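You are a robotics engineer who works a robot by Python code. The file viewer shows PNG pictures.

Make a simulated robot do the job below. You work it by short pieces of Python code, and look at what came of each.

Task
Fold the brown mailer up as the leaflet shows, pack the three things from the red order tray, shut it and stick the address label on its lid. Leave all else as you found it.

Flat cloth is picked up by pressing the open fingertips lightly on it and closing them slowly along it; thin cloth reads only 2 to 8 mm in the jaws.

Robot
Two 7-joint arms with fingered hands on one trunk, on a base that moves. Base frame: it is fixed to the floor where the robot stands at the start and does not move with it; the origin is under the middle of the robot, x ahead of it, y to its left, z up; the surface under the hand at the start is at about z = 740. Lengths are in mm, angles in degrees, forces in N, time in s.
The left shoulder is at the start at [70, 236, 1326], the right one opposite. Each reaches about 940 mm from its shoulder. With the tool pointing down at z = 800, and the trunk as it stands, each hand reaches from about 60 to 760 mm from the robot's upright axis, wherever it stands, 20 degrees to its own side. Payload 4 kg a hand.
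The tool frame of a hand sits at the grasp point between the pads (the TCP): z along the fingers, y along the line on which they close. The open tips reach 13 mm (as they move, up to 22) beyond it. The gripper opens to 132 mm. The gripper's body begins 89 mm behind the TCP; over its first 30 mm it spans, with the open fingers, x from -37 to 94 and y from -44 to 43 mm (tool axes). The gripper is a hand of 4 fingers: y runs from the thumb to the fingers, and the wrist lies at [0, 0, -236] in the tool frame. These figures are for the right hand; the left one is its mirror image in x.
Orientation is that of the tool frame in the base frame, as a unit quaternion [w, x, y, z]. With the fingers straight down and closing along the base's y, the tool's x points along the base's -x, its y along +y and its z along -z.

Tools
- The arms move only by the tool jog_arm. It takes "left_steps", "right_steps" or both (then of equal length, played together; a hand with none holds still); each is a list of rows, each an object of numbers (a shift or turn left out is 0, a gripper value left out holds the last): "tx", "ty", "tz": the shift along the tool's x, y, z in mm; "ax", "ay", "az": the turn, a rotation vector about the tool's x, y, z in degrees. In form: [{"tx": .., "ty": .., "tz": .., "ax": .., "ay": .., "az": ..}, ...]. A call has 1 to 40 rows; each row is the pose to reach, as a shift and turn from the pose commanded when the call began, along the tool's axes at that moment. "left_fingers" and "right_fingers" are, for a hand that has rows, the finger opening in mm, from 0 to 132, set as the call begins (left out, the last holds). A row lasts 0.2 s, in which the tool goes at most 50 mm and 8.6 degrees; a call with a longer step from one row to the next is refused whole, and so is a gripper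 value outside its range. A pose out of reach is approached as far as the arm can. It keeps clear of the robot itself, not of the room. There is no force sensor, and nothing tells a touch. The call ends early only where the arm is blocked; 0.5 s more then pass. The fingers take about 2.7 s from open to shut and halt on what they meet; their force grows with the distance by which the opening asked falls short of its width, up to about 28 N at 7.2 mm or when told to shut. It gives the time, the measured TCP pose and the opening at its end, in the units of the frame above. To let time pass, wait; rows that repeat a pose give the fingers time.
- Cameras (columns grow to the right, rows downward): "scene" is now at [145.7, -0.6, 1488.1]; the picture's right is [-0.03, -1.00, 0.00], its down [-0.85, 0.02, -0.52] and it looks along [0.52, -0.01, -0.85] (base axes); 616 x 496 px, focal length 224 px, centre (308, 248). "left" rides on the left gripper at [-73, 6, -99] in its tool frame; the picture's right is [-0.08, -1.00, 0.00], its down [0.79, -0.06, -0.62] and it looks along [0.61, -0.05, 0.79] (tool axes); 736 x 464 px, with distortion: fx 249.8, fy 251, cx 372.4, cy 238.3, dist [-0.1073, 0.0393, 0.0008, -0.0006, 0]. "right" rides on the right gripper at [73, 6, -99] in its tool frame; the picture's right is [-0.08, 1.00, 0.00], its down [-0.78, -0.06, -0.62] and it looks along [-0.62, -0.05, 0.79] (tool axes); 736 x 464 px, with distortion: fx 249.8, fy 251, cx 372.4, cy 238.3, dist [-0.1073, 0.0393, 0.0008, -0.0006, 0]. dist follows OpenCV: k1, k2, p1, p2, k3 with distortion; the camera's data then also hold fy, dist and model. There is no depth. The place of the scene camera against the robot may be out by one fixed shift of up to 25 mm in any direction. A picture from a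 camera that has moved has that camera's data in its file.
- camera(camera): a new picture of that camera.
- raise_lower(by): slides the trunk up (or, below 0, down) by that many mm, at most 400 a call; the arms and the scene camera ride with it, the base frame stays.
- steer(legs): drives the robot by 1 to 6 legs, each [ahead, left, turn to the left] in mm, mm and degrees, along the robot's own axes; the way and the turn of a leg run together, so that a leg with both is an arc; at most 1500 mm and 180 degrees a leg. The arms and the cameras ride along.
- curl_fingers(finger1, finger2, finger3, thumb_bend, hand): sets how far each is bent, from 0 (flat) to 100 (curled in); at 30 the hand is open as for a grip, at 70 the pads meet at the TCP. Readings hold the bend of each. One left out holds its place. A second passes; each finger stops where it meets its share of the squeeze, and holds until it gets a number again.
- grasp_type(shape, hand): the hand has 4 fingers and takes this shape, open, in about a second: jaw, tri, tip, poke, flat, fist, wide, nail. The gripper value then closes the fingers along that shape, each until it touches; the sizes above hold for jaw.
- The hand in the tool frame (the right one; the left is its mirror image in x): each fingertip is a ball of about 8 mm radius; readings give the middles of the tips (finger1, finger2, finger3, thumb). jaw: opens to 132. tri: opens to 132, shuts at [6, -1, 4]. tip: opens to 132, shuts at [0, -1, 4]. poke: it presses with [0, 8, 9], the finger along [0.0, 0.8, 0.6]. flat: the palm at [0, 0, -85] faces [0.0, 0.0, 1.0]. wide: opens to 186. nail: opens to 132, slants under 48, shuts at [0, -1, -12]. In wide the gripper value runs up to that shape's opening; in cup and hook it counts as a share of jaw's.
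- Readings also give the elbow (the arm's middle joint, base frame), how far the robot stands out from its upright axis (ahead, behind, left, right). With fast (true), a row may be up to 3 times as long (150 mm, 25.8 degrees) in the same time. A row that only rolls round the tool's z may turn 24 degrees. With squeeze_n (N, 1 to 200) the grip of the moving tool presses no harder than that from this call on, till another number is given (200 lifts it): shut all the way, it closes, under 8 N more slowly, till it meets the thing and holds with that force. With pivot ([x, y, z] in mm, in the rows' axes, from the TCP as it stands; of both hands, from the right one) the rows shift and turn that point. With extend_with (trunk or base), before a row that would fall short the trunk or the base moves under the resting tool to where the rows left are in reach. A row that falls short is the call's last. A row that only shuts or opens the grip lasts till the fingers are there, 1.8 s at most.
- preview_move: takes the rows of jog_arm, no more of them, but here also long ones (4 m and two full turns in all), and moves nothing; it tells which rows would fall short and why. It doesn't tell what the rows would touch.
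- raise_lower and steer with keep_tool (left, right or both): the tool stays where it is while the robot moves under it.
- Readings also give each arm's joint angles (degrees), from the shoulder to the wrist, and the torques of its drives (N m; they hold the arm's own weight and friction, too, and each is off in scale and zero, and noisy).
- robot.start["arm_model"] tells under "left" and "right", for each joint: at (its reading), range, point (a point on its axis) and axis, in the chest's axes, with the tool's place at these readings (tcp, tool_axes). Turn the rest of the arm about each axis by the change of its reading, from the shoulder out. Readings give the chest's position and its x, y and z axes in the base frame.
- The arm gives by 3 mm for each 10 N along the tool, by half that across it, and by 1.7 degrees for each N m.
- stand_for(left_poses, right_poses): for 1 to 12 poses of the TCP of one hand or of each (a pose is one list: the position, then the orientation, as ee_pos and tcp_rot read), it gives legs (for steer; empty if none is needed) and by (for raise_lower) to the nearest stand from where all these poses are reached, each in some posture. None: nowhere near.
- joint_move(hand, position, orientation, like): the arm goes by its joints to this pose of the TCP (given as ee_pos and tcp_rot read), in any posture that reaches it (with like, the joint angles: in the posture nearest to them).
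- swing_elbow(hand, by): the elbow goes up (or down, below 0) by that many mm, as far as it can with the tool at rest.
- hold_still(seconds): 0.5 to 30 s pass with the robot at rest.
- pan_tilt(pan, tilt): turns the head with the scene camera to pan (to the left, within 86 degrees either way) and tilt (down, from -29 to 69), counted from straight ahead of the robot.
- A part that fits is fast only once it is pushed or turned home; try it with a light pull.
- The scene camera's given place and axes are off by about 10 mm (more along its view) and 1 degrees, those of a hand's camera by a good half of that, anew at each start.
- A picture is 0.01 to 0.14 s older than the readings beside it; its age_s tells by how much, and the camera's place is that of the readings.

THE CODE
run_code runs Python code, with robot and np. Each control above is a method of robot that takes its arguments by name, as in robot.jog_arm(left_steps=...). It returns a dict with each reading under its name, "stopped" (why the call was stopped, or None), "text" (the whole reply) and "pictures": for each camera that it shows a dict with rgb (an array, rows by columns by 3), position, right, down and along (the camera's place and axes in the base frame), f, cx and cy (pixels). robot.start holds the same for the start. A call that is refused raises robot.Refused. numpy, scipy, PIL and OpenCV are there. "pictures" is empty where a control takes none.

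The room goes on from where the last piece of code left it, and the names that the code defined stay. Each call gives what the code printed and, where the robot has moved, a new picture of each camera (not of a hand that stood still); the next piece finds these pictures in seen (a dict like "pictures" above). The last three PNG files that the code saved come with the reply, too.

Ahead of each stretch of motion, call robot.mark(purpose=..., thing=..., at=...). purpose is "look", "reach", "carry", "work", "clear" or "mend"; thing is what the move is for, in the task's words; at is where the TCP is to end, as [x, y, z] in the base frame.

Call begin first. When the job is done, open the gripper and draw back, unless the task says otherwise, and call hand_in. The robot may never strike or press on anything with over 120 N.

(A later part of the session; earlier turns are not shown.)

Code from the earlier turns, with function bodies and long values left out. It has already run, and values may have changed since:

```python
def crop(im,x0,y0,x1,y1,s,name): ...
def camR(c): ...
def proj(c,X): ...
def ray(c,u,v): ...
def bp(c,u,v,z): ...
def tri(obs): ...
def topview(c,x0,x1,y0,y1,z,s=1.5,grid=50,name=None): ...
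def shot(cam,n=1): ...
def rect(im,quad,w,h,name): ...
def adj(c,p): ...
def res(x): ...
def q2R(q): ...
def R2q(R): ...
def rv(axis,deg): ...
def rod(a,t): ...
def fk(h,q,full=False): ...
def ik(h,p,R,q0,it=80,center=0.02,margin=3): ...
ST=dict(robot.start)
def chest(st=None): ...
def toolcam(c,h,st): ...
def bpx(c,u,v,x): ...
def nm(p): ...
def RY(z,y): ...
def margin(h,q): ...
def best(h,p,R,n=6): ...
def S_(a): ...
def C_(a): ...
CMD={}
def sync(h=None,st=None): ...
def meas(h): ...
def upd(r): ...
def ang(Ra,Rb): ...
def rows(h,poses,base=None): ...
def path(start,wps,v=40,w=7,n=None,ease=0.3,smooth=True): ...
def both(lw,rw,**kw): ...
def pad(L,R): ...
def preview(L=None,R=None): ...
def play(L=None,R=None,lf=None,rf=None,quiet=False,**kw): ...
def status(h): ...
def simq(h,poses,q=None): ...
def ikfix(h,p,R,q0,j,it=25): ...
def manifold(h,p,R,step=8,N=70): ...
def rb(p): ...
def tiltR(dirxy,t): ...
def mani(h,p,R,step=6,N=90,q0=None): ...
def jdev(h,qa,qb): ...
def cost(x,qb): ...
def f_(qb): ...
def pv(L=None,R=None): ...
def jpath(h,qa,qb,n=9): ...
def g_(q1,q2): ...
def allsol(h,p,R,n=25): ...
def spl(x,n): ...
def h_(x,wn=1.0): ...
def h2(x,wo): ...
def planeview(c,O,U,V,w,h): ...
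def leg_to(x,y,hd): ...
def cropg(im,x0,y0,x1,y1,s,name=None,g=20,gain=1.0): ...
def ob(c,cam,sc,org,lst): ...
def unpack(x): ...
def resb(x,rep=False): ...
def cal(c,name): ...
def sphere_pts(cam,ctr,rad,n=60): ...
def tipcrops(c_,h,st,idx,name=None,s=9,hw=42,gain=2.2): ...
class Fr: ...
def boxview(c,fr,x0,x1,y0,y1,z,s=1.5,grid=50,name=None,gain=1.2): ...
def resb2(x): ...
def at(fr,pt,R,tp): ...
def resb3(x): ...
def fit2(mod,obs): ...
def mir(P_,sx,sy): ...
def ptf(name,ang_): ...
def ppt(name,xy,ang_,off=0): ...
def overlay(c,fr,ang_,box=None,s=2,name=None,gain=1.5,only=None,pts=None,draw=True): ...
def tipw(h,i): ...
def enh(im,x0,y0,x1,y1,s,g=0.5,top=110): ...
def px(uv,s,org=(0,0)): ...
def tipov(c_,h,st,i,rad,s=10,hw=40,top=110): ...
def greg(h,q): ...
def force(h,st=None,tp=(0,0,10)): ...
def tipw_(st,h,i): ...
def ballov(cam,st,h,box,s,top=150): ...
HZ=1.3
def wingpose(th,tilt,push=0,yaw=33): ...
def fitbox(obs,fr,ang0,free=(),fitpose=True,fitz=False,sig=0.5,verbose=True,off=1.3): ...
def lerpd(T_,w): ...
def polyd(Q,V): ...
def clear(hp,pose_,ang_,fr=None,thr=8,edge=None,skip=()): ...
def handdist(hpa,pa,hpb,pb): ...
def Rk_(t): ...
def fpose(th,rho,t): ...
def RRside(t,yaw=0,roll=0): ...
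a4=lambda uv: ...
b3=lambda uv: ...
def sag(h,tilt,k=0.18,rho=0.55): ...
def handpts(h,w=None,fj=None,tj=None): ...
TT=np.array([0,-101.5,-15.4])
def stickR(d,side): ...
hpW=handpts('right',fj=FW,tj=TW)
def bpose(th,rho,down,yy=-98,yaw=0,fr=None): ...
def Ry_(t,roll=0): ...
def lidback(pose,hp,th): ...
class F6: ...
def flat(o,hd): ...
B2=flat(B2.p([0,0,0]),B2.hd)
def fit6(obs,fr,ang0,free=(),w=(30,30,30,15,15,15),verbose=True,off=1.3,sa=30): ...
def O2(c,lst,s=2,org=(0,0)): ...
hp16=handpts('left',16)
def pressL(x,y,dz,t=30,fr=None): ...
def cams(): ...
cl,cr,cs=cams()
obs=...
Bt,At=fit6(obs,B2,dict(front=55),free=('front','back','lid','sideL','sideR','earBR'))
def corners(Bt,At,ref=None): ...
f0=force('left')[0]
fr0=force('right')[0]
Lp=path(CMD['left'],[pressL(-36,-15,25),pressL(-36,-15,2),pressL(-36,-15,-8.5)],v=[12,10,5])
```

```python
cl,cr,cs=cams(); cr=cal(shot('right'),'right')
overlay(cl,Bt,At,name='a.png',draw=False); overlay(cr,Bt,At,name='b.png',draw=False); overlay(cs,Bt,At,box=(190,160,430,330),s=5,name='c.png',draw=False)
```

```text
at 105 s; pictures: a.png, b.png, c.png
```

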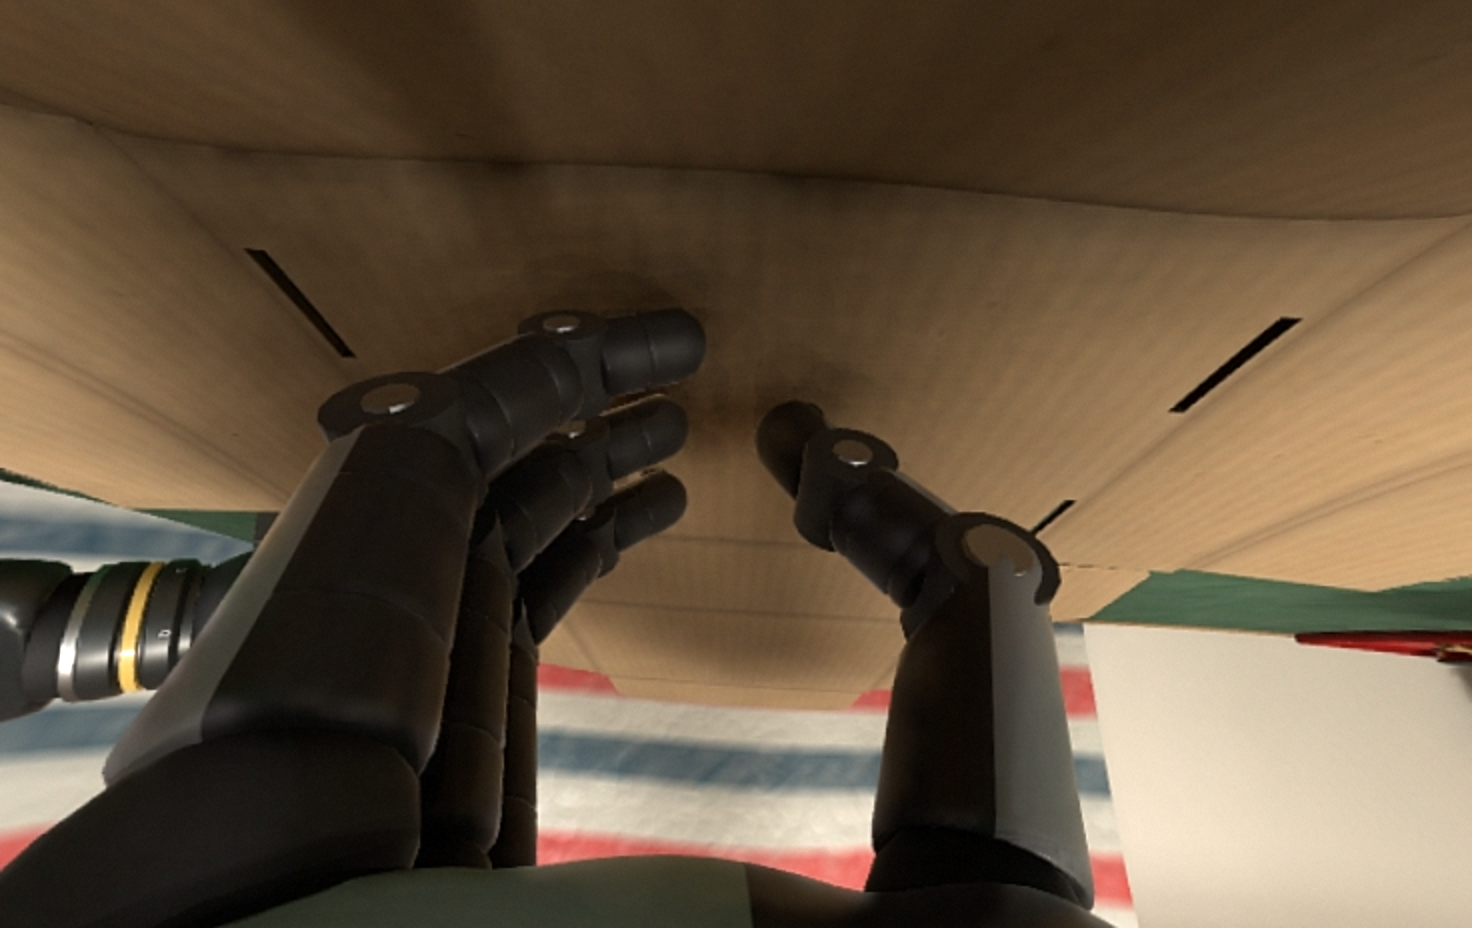

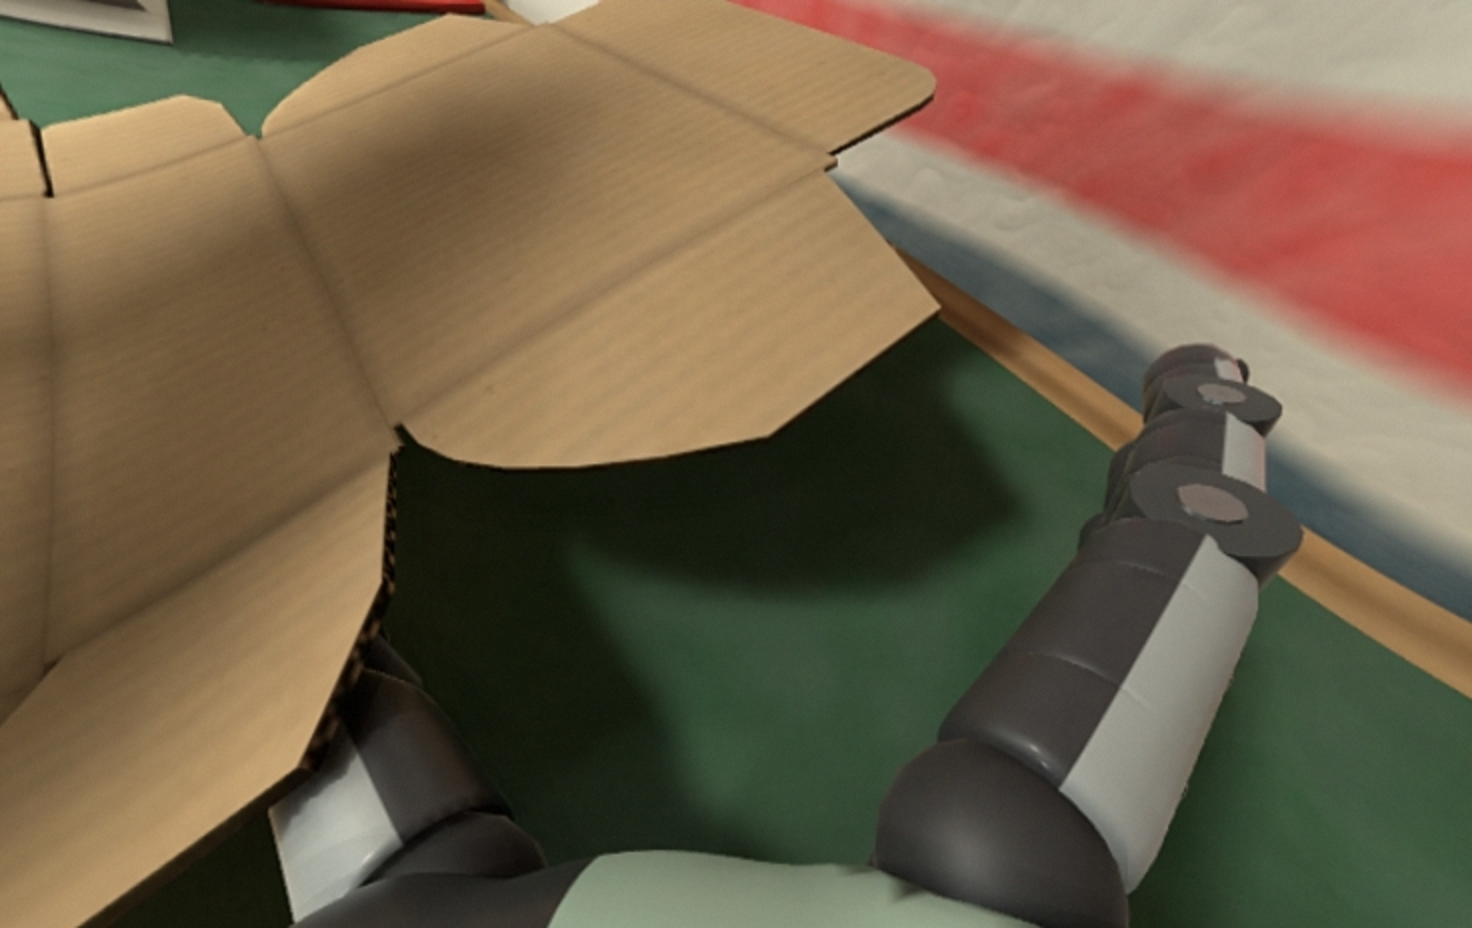

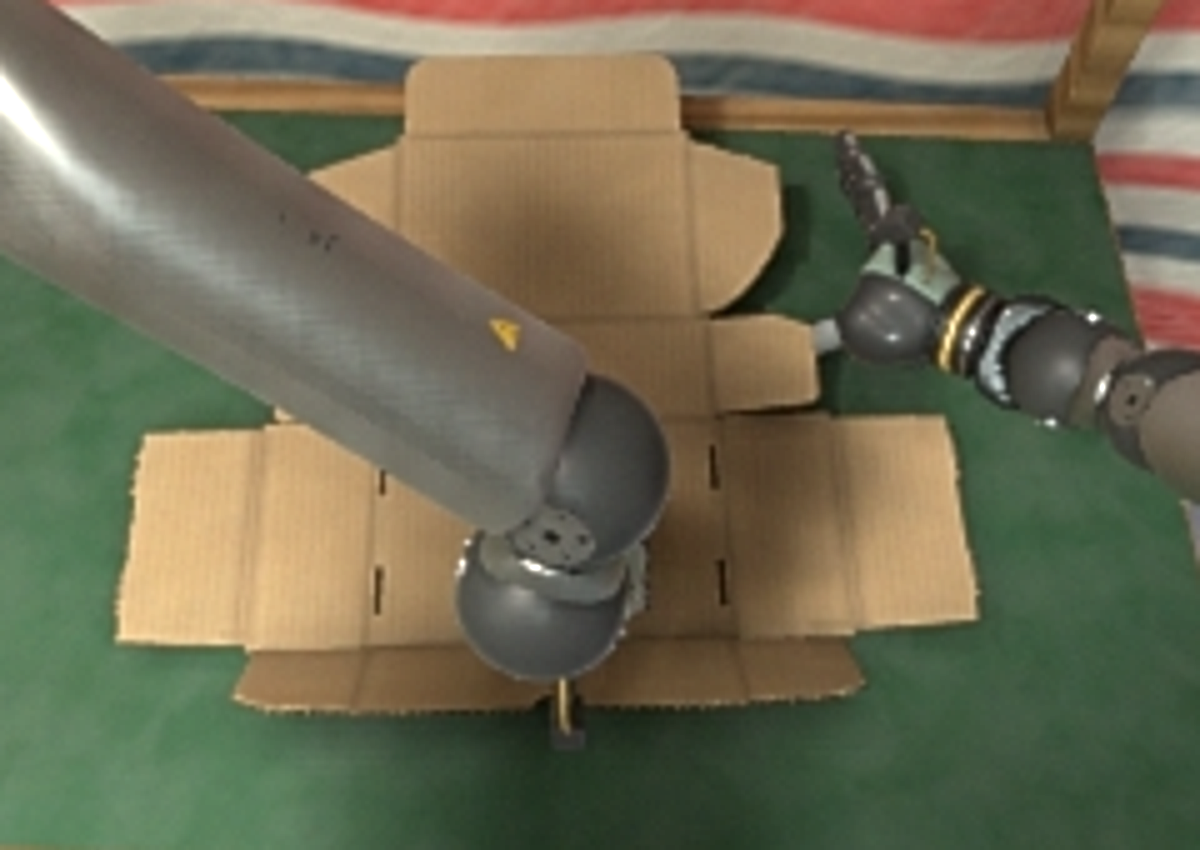

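```python
obs=O2(cl,[('base',(-56.6,-112),(254,249)),('base',(-24.7,-112),(349,357)),('base',(-56.6,112),(1291,319)),('base',(-24.7,112),(1176,410)),('base',(24.7,112),(1069,501)),('base',(78.5,116),(1060,567))])
obs+=O2(cr,[('lid',(153.7,-107),(400,425)),('wingR',(217.9,-173.6),(772,433)),('wingR',(272.8,-173.4),(940,307)),('wingR',(294,-107),(828,168)),('earBR',(147,-163),(382,583)),('earBR',(134.4,-188),(301,767)),('lid',(153,108),(255,137)),('base',(78.5,116),(49,196)),('base',(78.5,-116),(55,663))])
obs+=O2(cs,[('innerR',(71,-273.7),(944,418)),('innerR',(-71,-273.7),(978,618)),('innerL',(71,273.7),(144,435)),('innerL',(-71,273.7),(116,638)),('base',(40.65,-112),(714,467)),('base',(-40.65,-112),(723,583)),('base',(-40.65,112),(379,590)),('earFL',(-134.4,188),(235,695)),('earFR',(-134.4,-188),(864,682)),('lid',(302,-105),(684,130)),('lid',(302,105),(403,136))],5,(190,160))
Bt,At=fit6(obs,B2,dict(front=55),free=('front','back','lid','sideL','sideR','earBR'))
corners(Bt,At)
print(Bt.inv(tipw('left',0)), Bt.inv(tipw('right',3)))
print(clear(hpW,meas('right'),At,Bt,thr=5)); print(clear(hp16,meas('left'),At,Bt,thr=15))
overlay(cl,Bt,At,name='a.png');
```

```text
shift [8.2, 7.6, 12.5, 0.1, -8.8, 2.5] {'front': 48.3, 'back': 6.7, 'lid': -0.5, 'sideL': 2.9, 'sideR': 2.3, 'earBR': 19.3} 
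res [-0.0, 0.0, 0.3, -0.2, 0.4, -0.2, -0.6, 1.0, 0.7, -0.9, -25.7, -4.5, -2.4, -1.7, 0.4, 2.5, 3.4, -0.0, -4.5, -0.1, 1.1, -0.5, -0.2, 0.3, 1.0, 0.2, -0.7, -0.2, 0.1, -0.3, 0.2, -0.1, 0.0, 0.5, 0.1, -0.4, -0.0, 0.6, -0.1, -0.0, -0.2, 0.0, -0.3, 0.2, -1.0, 0.4, 0.6, -0.2, -0.1, 0.4, -0.1, 0.0]
base (-76.5, 118) [-72.4 122.2   0.6]
base (76.5, 118) [ 78.6 128.8  24.1]
base (-76.5, -118) [ -62.1 -113.6    1. ]
base (76.5, -118) [  88.9 -106.9   24.5]
innerL (-71, 273) [-75.  277.1   8.8]
innerL (71, 273) [ 65.2 283.3  30.6]
innerR (-71, -273) [ -50.9 -268.1    8.3]
innerR (71, -273) [  89.3 -262.    30.1]
front (-152, 0) [-126.5    1.8   49.1]
tuck (369, 86) [362.2 109.3 100.6]
[-42. -21.  11.] [ 122.8 -112.1   -7.8]
back:th.0 2-, earBR:th.0 2-, table:block -18
base:f1.0tip -3+, front:cam 12+, table:f1.0tip 0
at 105 s; pictures: a.png
```

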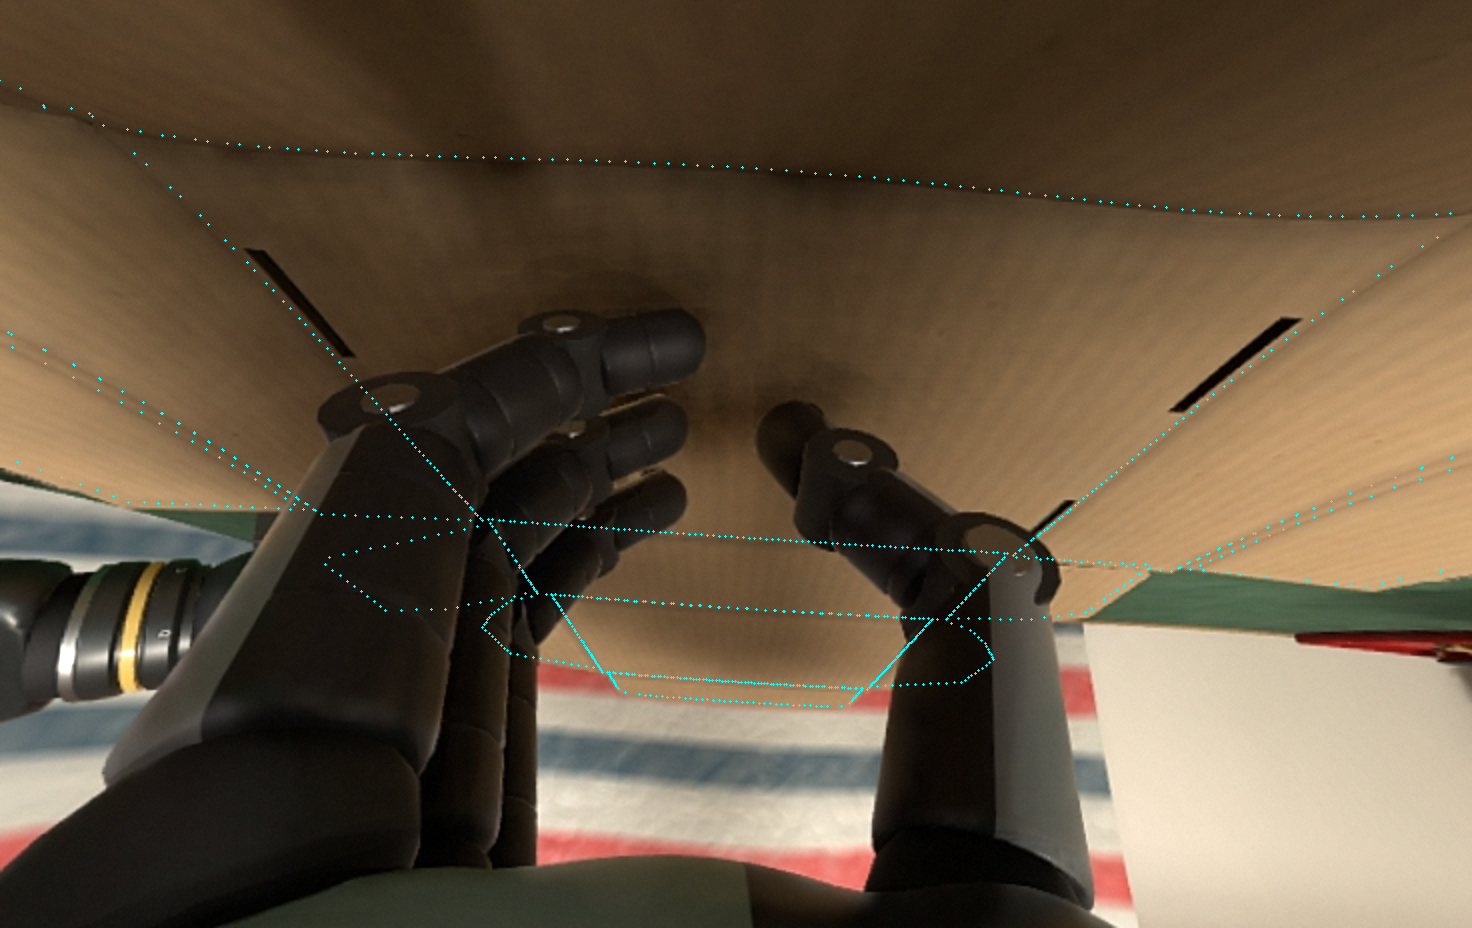

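```python
o_=Bt.p([-76.5,0,0]); B3=flat([o_[0],o_[1],740.6],Bt.hd).moved(t=(76.5,0,0)); B=B3
print(B3.o,B3.hd,B3.inv(tipw('right',3)),B3.inv(tipw('left',0)))
def bp3(th,rho,down,yaw,yy=-95): return bpose(th,rho,down,yy,yaw,B3)
keys=[(30,85,14,-9),(32,115,9,-8),(45,122,8,-7),(60,122,8,-6),(80,115,8,-5),(100,95,10,-4),(120,70,12,-3),(135,64,13,-2),(150,62,14,0)]
for k in keys:
    print(k,clear(hpW,bp3(*k),dict(front=48,back=k[0]),B3,thr=12),'|',handdist(hpW,bp3(*k),hp16,CMD['left']))
Rs_=path(CMD['right'],[bp3(*k) for k in keys],v=14)
print(len(Rs_),pv(None,Rs_),simq('right',Rs_))
```

```text
[ 485.5 -433.6  740.6] -13.484431673544771 [ 121.6 -112.1   23.9] [-44.1 -21.   17. ]
(30, 85, 14, -9) back:th.0tip 4-, earBR:th.1 8-, lid:th.0 -2-, wingR:th.2 -8-, table:block 10 | th.0tip/f3.0tip 160
(32, 115, 9, -8) lid:th.0 -1-, wingR:th.2 -7- | th.0tip/f3.0tip 184
(45, 122, 8, -7) lid:th.0 -0-, wingR:th.2 -4- | th.0tip/f3.1 180
(60, 122, 8, -6) lid:th.0tip -0-, wingR:th.2 -1- | th.0tip/f3.1 165
(80, 115, 8, -5) lid:th.0tip 0-, wingR:th.0 1- | th.0tip/f3.1 133
(100, 95, 10, -4) back:th.0tip 11-, lid:th.0tip -0-, wingR:th.0 1- | th.0tip/f3.1 96
(120, 70, 12, -3) back:th.0tip 0-, earBR:th.1 3-, lid:th.0tip 1-, wingR:th.0 3- | th.0tip/f3.1 73
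(135, 64, 13, -2) back:th.0tip -0-, earBR:th.1 3-, lid:th.0tip 5-, wingR:th.0 7- | th.0tip/f3.1 62
(150, 62, 14, 0) back:th.0tip 0-, earBR:th.1 3-, lid:th.0tip 6-, wingR:th.0 8- | th.0tip/f3.1 54
24 every row is in reach (array([  2.,  28., -14.,  83., -33.,  15.,  97.]), 20)
at 105 s; pictures: scene
```

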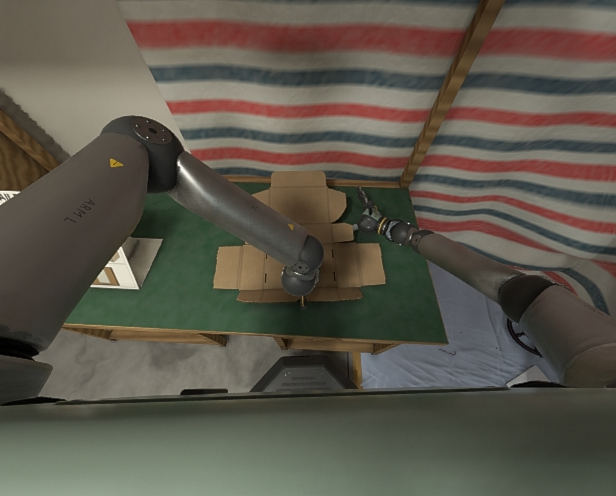

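```python
keys=[(29,69,16.5,-6),(33,69,16,-5),(48,68,13,-4),(65,68,11,-4)]
for k in keys: print(k,B3.inv(bp3(*k,yy=-100)[0]+bp3(*k,yy=-100)[1]@TT).round(1),clear(hpW,bp3(*k,yy=-100),dict(front=48,back=k[0]),B3,thr=12))
R1_=path(CMD['right'],[bp3(*keys[0],yy=-102)],n=4)
R2_=path(R1_[-1],[bp3(*k,yy=-100) for k in keys[1:]],v=8)
Lt=(CMD['left'][0]+[0,0,-6.5],CMD['left'][1])
Lp=path(CMD['left'],[Lt],n=6)
robot.mark(purpose='work',thing='brown mailer: fold the back wall up',at=[float(x) for x in R2_[-1][0]])
r=play(Lp,R1_+R2_)
print(B3.R.T@force('left')[0],B3.R.T@force('right')[0]); print(B3.inv(tipw('left',0)),ST['left_fingertips'],ST['right_fingertips'])
```

```text
(29, 69, 16.5, -6) [ 142.1 -100.    25.3] back:th.1 -4-, earBR:th.1 -6-, lid:th.0 -1-, wingR:th.1 -3-, table:block 8
(33, 69, 16, -5) [ 140.3 -100.    29.8] back:th.1 -3-, earBR:th.1 -5-, lid:th.0 -1-, wingR:th.1 -3-, table:block 11
(48, 68, 13, -4) [ 130.  -100.    44.6] back:th.1 -2-, earBR:th.1 -4-, lid:th.0 0-, wingR:th.1 -0-
(65, 68, 11, -4) [ 115.  -100.    58.4] back:th.0 -0-, earBR:th.1 -1-, lid:th.0 1-, wingR:th.1 2-
left pos [ 459.  -433.5  768. ] err [ 1.9 -1.4 16.1] rot err [-1.   0.7 -0.1] w 17.1 q [  85.    1. -126.  106.  -62.  -44.  103.]
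right pos [ 649.  -628.2  811.8] err [1.6 0.6 2.7] rot err [-0.3 -1.   0.2] w 185.8 q [ 33.  38. -60.  65.  -3.  31. 127.]
[ 1.2  0.7 31.9] [ 3.2  1.5 -6.5]
[-45.3 -21.1  12.9] [[-23.6, 15.6, 3.6], [0.6, 15.8, 5.0], [23.6, 15.3, 5.0], [0.5, -16.8, 2.9]] [[23.1, 101.8, -14.0], [-0.3, 101.6, -13.0], [-22.7, 102.6, -12.4], [0.7, -100.3, -15.2]]
at 108 s; pictures: scene, right, left
```

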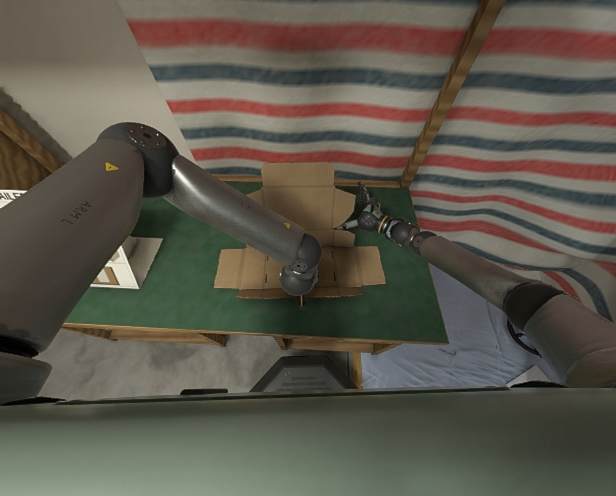

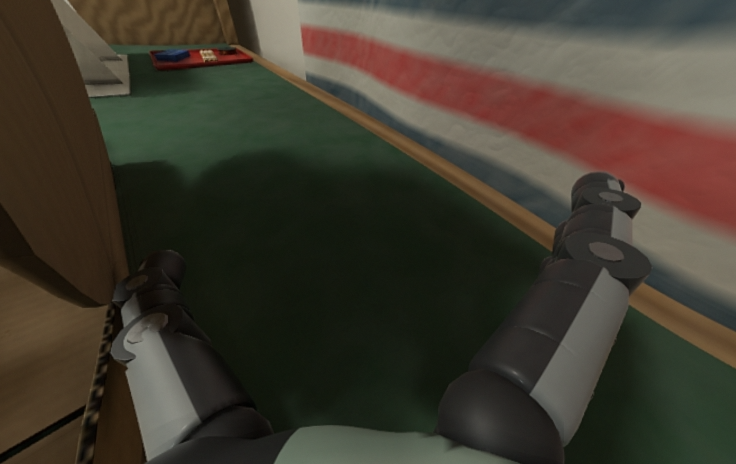

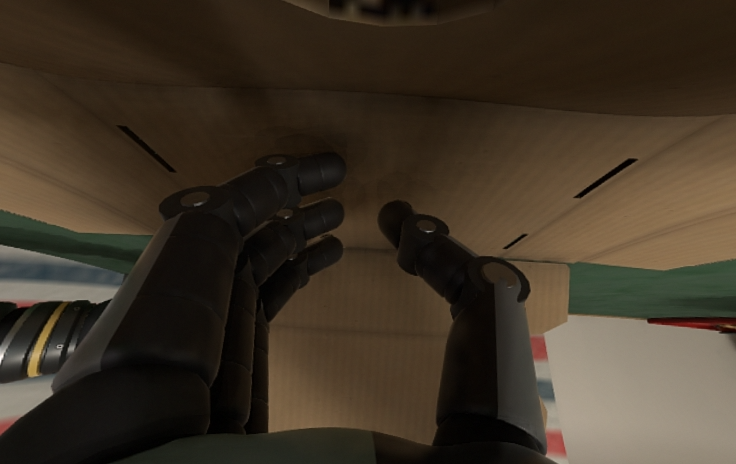

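```python
for th in (110,115,120,125,135,150): print(th,lidback(meas('left'),hp16,th),clear(hp16,meas('left'),dict(front=48,back=th),B3,thr=10,skip=('base',)))
keys=[(80,67,10,-4),(95,66,10,-4),(110,64,11,-3),(125,62,12,-3)]
R2_=path(CMD['right'],[bp3(*k,yy=-98) for k in keys],v=9)
r=play(None,R2_)
print(B3.R.T@force('left')[0],B3.R.T@force('right')[0]); print(B3.inv(tipw('left',0)),ST['right_fingertips'][3])
```

```text
110 0 front:cam 8+, table:f1.0tip 4
115 0 front:cam 8+, table:f1.0tip 4
120 0 front:cam 8+, table:f1.0tip 4
125 8 front:cam 8+, lid:block -8+, tuck:wrist 0+, table:f1.0tip 4
135 24 front:cam 8+, lid:wrist -20+, tuck:wrist -45+, table:f1.0tip 4
150 78 front:cam 8+, back:f3.0tip 7+, lid:th.2 -13+, tuck:body -2-, table:f1.0tip 4
right pos [ 584.9 -613.   814.7] err [ 1.6 -0.4  4.5] rot err [ 0.1 -0.5  0.1] w 185.8 q [ 24.  46. -59.  81.   3.  24. 127.]
[-0.5  1.  34.4] [ 3.1  2.3 -3.8]
[-45.7 -21.3  13. ] [0.1, -101.3, -15.2]
at 110 s; pictures: scene, right
```

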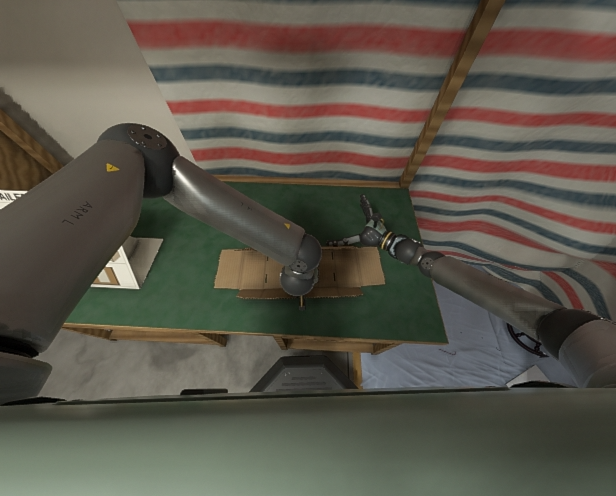

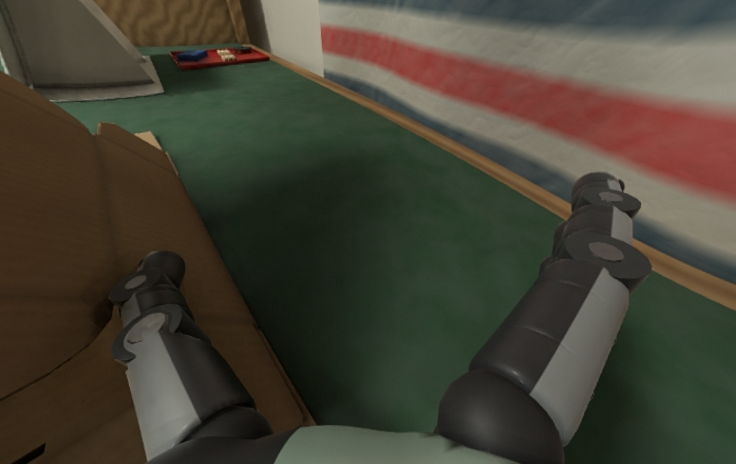

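```python
R2_=path(CMD['right'],[bp3(134,62,13,-2,yy=-98)],n=3)
r=play(None,R2_)
print(B3.R.T@force('left')[0],B3.R.T@force('right')[0]); print(B3.inv(tipw('left',0)),ST['right_fingertips'][3],B3.inv(tipw('right',3)))
cl=cal(shot('left'),'left'); overlay(cl,B3,dict(front=48,back=130),name='a.png')
```

```text
right pos [ 575.6 -611.7  810.5] err [ 1.9 -0.1  3.9] rot err [ 0.2 -0.1 -0.2] w 185.8 q [ 22.  47. -59.  83.   4.  22. 127.]
[-0.2  0.7 33.9] [ 5.9  2.7 -2.9]
[-45.7 -21.3  13. ] [0.3, -99.9, -14.4] [ 45.1 -97.6  57.8]
at 111 s; pictures: scene, right, a.png
```

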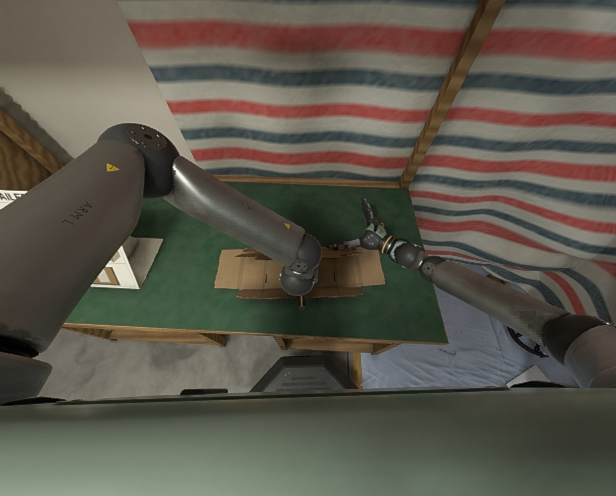

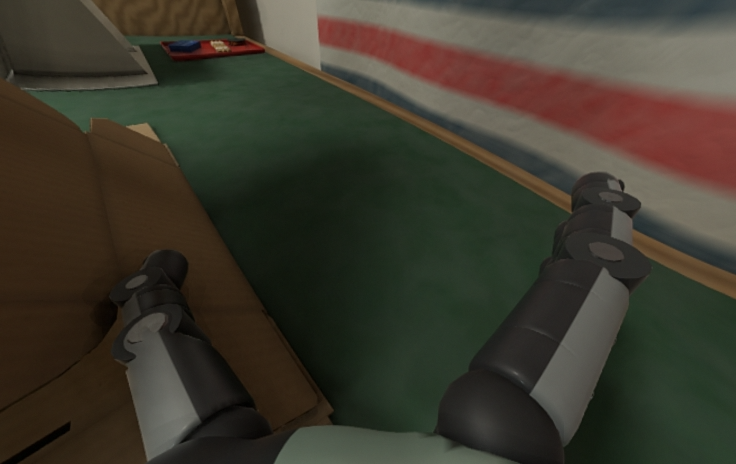

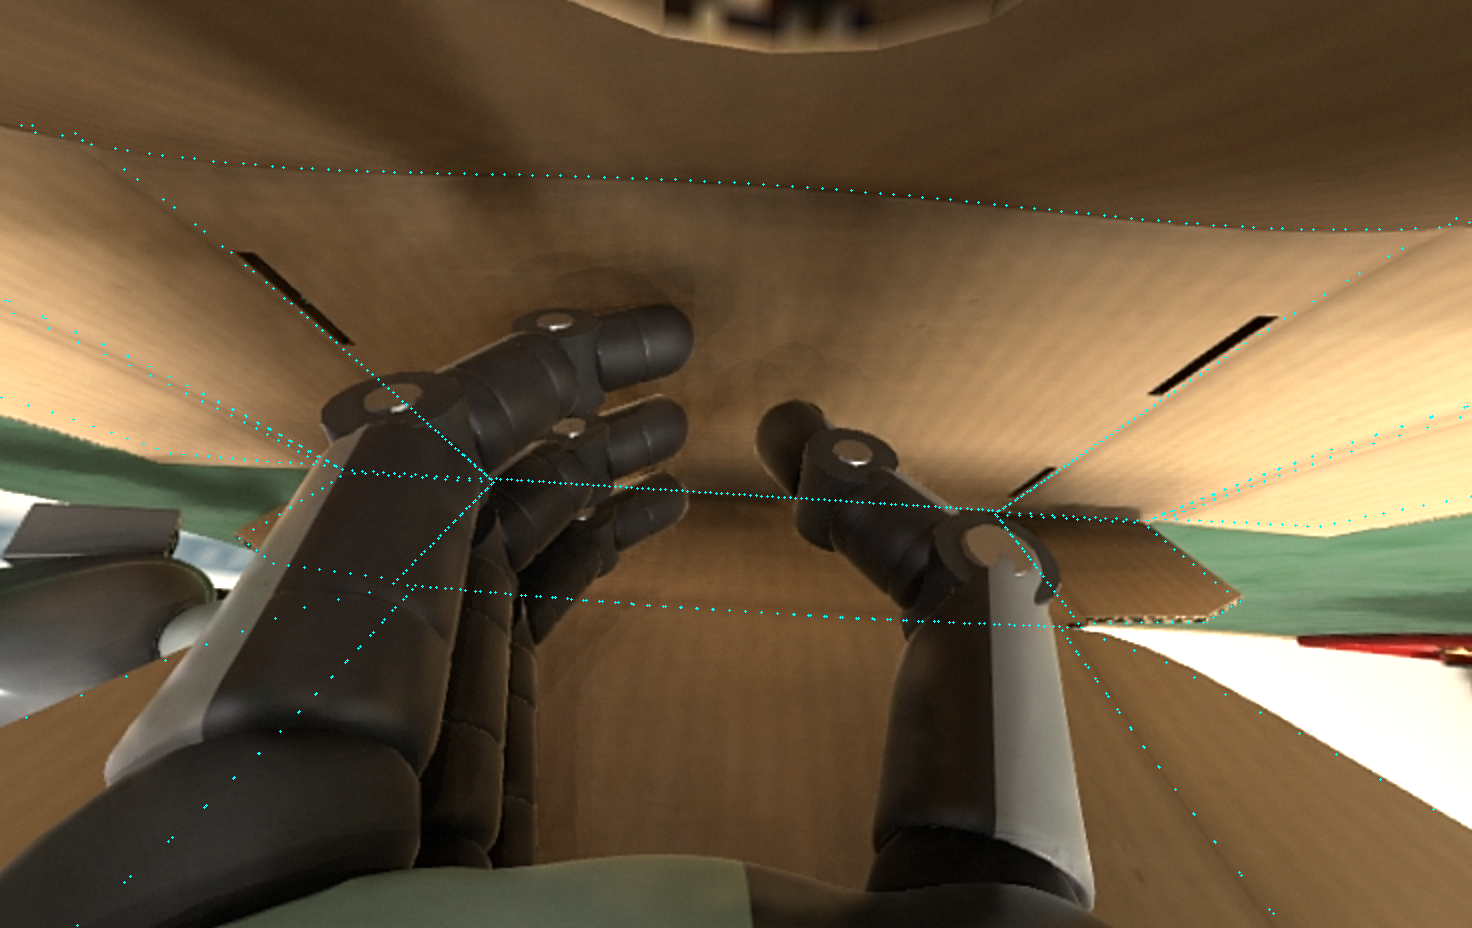

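```python
R2_=path(CMD['right'],[bp3(145,61,14,0,yy=-98)],n=3)
r=play(None,R2_)
print(B3.R.T@force('left')[0],B3.R.T@force('right')[0]); print(B3.inv(tipw('left',0)),ST['right_fingertips'][3],B3.inv(tipw('right',3)))
cl=cal(shot('left'),'left'); overlay(cl,B3,dict(front=48,back=140,lid=-10),name='a.png')
```

```text
right pos [ 568.1 -612.8  807.3] err [ 5.1 -1.1  7.3] rot err [ 0.9  0.1 -0.1] w 184.5 q [ 20.  48. -58.  85.   6.  20. 126.]
[-0.8  1.  34.1] [9.4 2.9 1. ]
[-45.9 -22.1  12.9] [0.3, -99.9, -14.4] [ 39.9 -97.8  54. ]
at 112 s; pictures: scene, right, a.png
```

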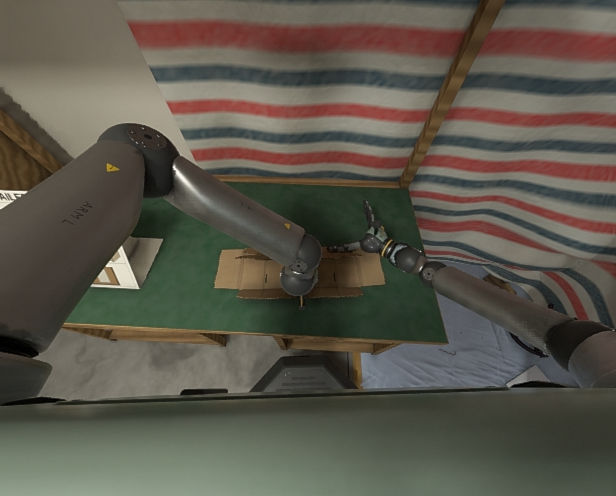

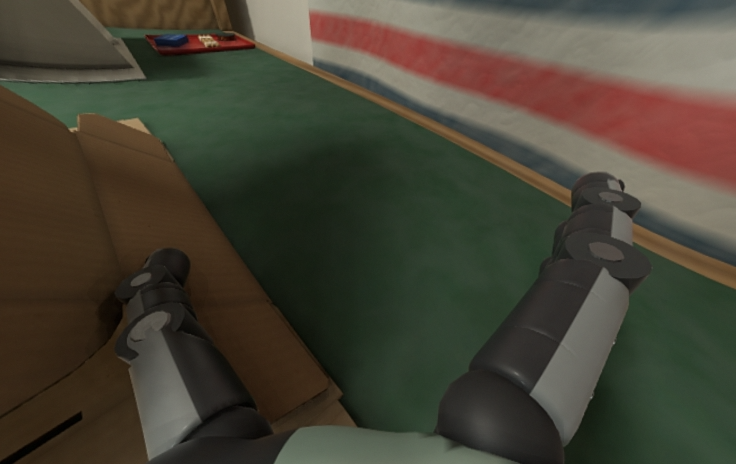

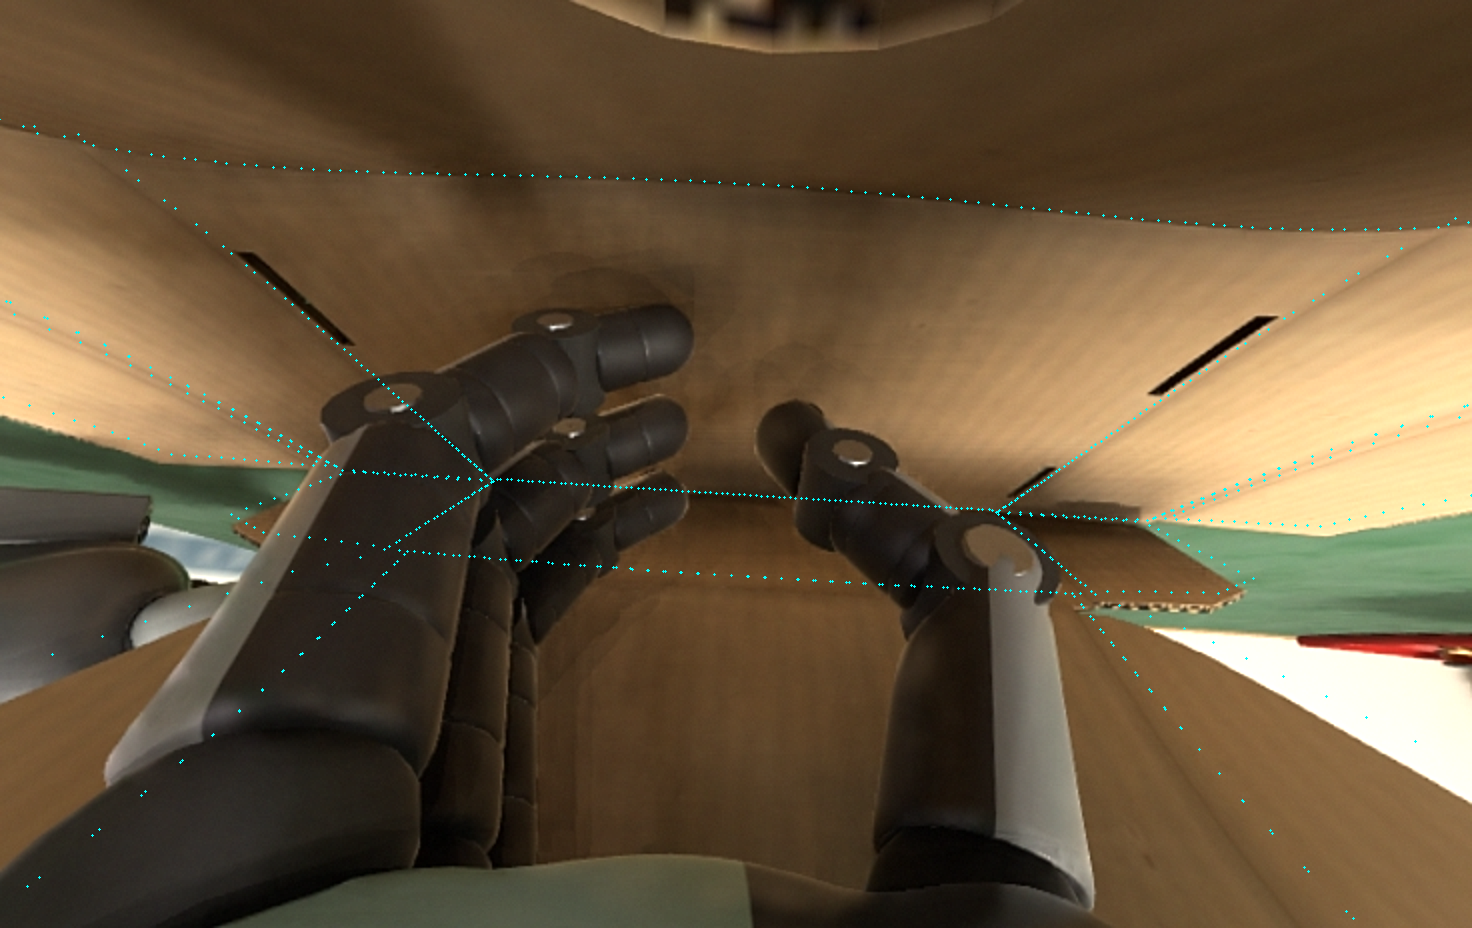

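```python
def mirR(R): M=np.diag([1,-1,1.]); return M@R@np.diag([-1,1,1.])
def wallpt(wall,th,rho,t,n,side=-1):
    sx=1 if wall=='back' else -1
    return np.array([sx*(76.5+rho*C_(th)-n*S_(th)),side*(115-t),HZ+rho*S_(th)+n*C_(th)])
def stick(pt,down,yaw,fr,spin=0):
    d=np.array([S_(yaw)*C_(down),C_(yaw)*C_(down),-S_(down)])
    return at(fr,pt,rv(d,spin)@stickR(d,(1,0,0)),TT)
def earphi(t,n):
    r_=np.hypot(t,n); return np.degrees(np.arctan2(n,-t))+np.degrees(np.arcsin(min(1,10.8/r_)))
ek=[(112,58,8,-10.8,14,-2),(90,48,-20,-10.8,15,-4),(76,38,-46,-9,16,-4),(76,30,-40,22,17,-2),(72,27,-12,38,17,0),(66,27,20,33,17,0),(64,27,45,25,17,0)]
wps=[stick(wallpt('back',*k[:4]),k[4],k[5],B3) for k in ek]
for k,P_ in zip(ek,wps):
    ph=max(0,earphi(k[2],k[3])) if k[2]<-21 or k[3]>0 else 0
    print(k,wallpt('back',*k[:4]).round(0),round(ph),clear(hpW,P_,dict(front=48,back=k[0],earBR=ph,sideR=3),B3,thr=14),handdist(hpW,P_,hp16,meas('left')))
Rin=path(CMD['right'],wps,v=[14,14,14,12,12,12,9])
outw=[stick(wallpt('back',64,30,-10,38),17,0,B3),stick([20,-205,50],17,0,B3)]
Rout=path(Rin[-1],outw,v=25)
print(len(Rin),len(Rout),pv(None,Rin+Rout),simq('right',Rin+Rout))
```

```text
(112, 58, 8, -10.8, 14, -2) [  65. -107.   59.] 0 back:th.0tip 0-, earBR:th.0 1-, lid:th.0 10-, wingR:th.0 11- th.0tip/f3.1 86
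(90, 48, -20, -10.8, 15, -4) [  87. -135.   49.] 0 back:th.0tip 12-, earBR:th.0tip 0- th.0tip/f3.1 121
(76, 38, -46, -9, 16, -4) [  94. -161.   36.] 2 earBR:th.0tip 0- th.0tip/f3.1 145
(76, 30, -40, 22, 17, -2) [  62. -155.   36.] 42 earBR:th.0tip 0- th.0tip/f3.1 121
(72, 27, -12, 38, 17, 0) [  49. -127.   39.] 88 earBR:th.0tip 0- th.0tip/f3.1 90
(66, 27, 20, 33, 17, 0) [ 57. -95.  39.] 137 earBR:th.0tip -0-, innerR:block 13+ th.0tip/f3.1 72
(64, 27, 45, 25, 17, 0) [ 66. -70.  37.] 163 earBR:th.0tip -0-, innerR:block 12+ th.0tip/f3.0 66
22 7 every row is in reach (array([  1.,  38., -10.,  80., -38.,  22.,  99.]), 46)
at 112 s; pictures: scene
```

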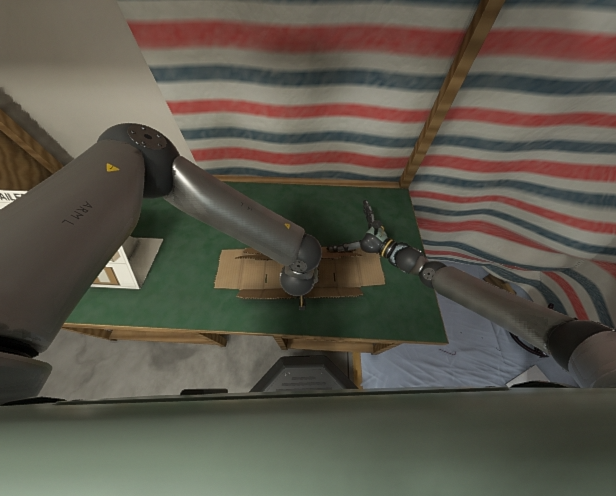

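```python
robot.mark(purpose='work',thing='brown mailer: fold the right back ear in',at=[float(x) for x in Rin[-1][0]])
r=play(None,Rin)
print(B3.R.T@force('left')[0],B3.R.T@force('right')[0]); print(B3.inv(tipw('left',0)),ST['right_fingertips'][3],B3.inv(tipw('right',3)))
cl=cal(shot('left'),'left'); overlay(cl,B3,dict(front=48,back=64,earBR=160),name='a.png')
```

```text
right pos [ 603.4 -591.5  794.7] err [ 1.5 -0.1  0.4] rot err [-0.1  0.1  0.2] w 185.9 q [ 24.  42. -60.  81.   3.  16. 122.]
[-0.3  0.6 33. ] [-0.8  0.1 -3. ]
[-45.9 -22.   12.7] [-0.3, -100.9, -16.6] [ 66.8 -71.3  37. ]
at 118 s; pictures: scene, right, a.png
```

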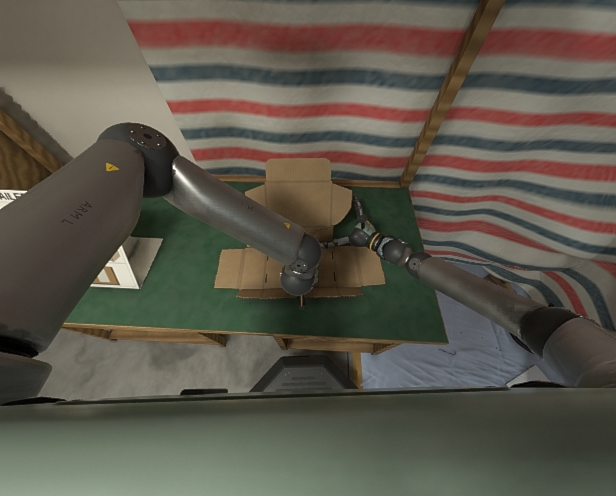

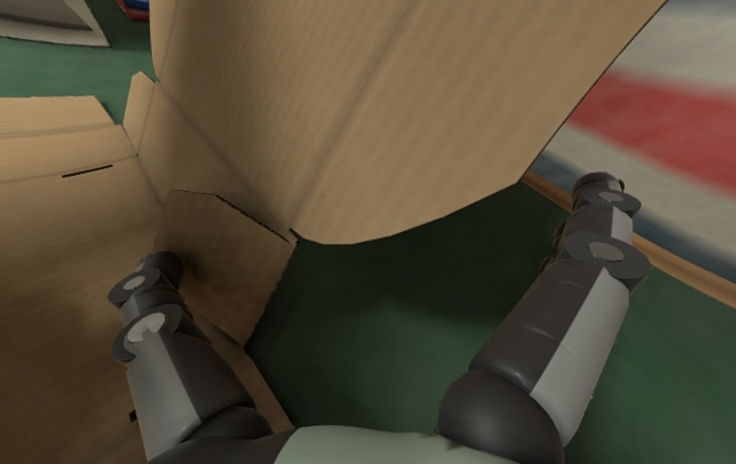

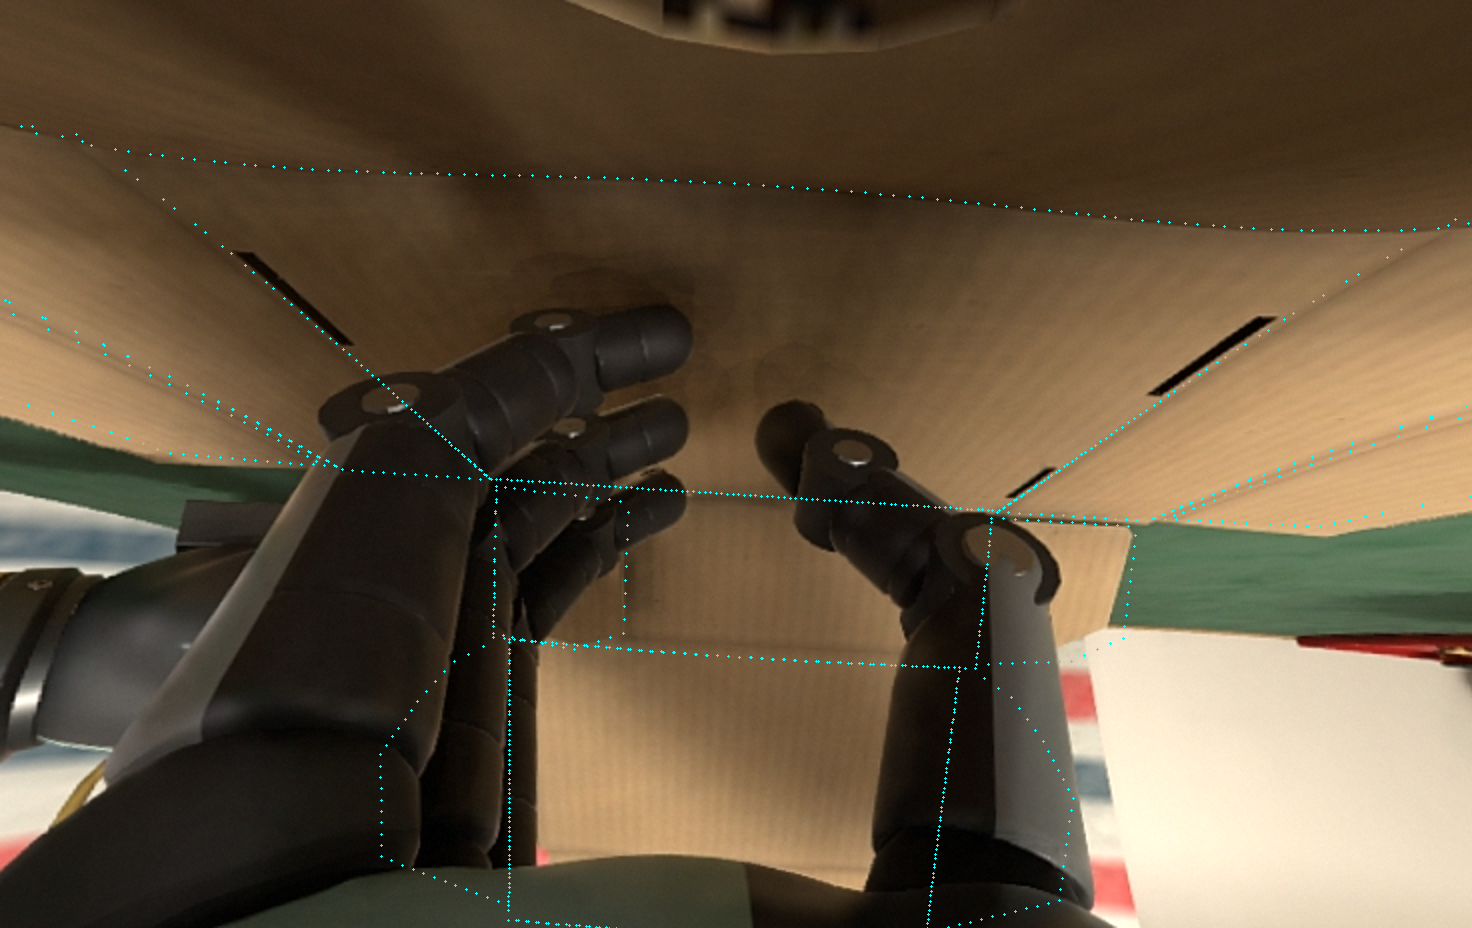

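```python
outw=[stick(wallpt('back',60,30,-10,40),17,0,B3),stick([20,-205,50],17,0,B3)]
Rout=path(CMD['right'],outw,v=25)
robot.mark(purpose='clear',thing='brown mailer: right back ear',at=[float(x) for x in Rout[-1][0]])
r=play(None,Rout)
```

```text
right pos [ 527.3 -711.9  807.6] err [ 1.5  0.1 -0.2] rot err [-0.1  0.   0. ] w 185.9 q [ 18.  58. -57.  84.   7.  28. 129.]
at 119 s; pictures: scene, right
```

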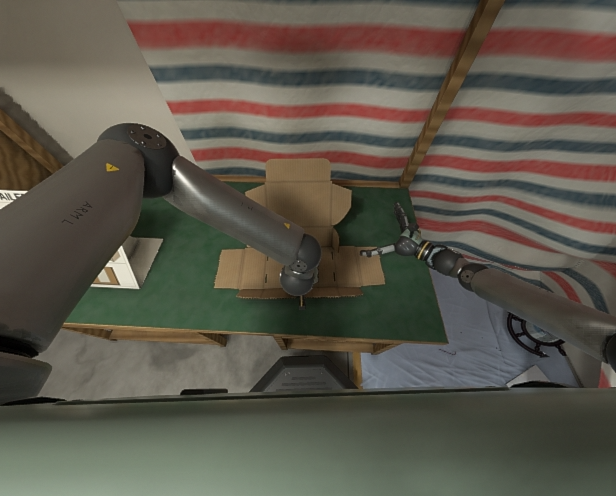

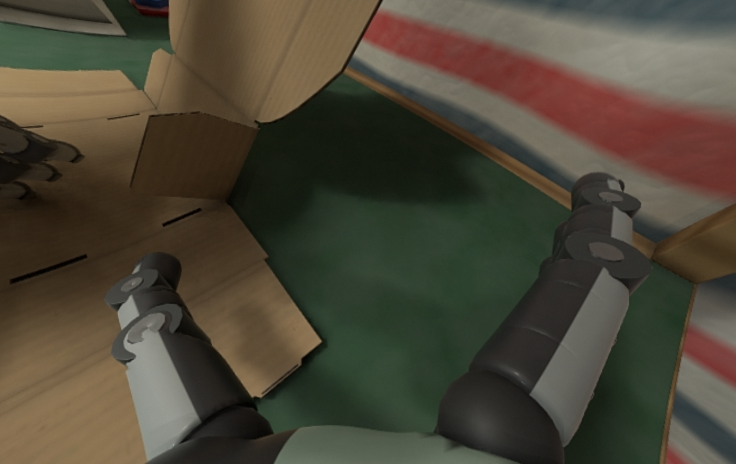

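```python
_,cr,cs=cams(); cl=cal(shot('left'),'left')
A0=dict(front=48,back=58,earBR=70,sideL=3,sideR=3,lid=-3)
overlay(cl,B3,A0,name='a.png'); overlay(cr,B3,A0,name='b.png'); overlay(cs,B3,A0,box=(190,140,430,330),s=5,name='c.png');
```

```text
at 119 s; pictures: a.png, b.png, c.png
```

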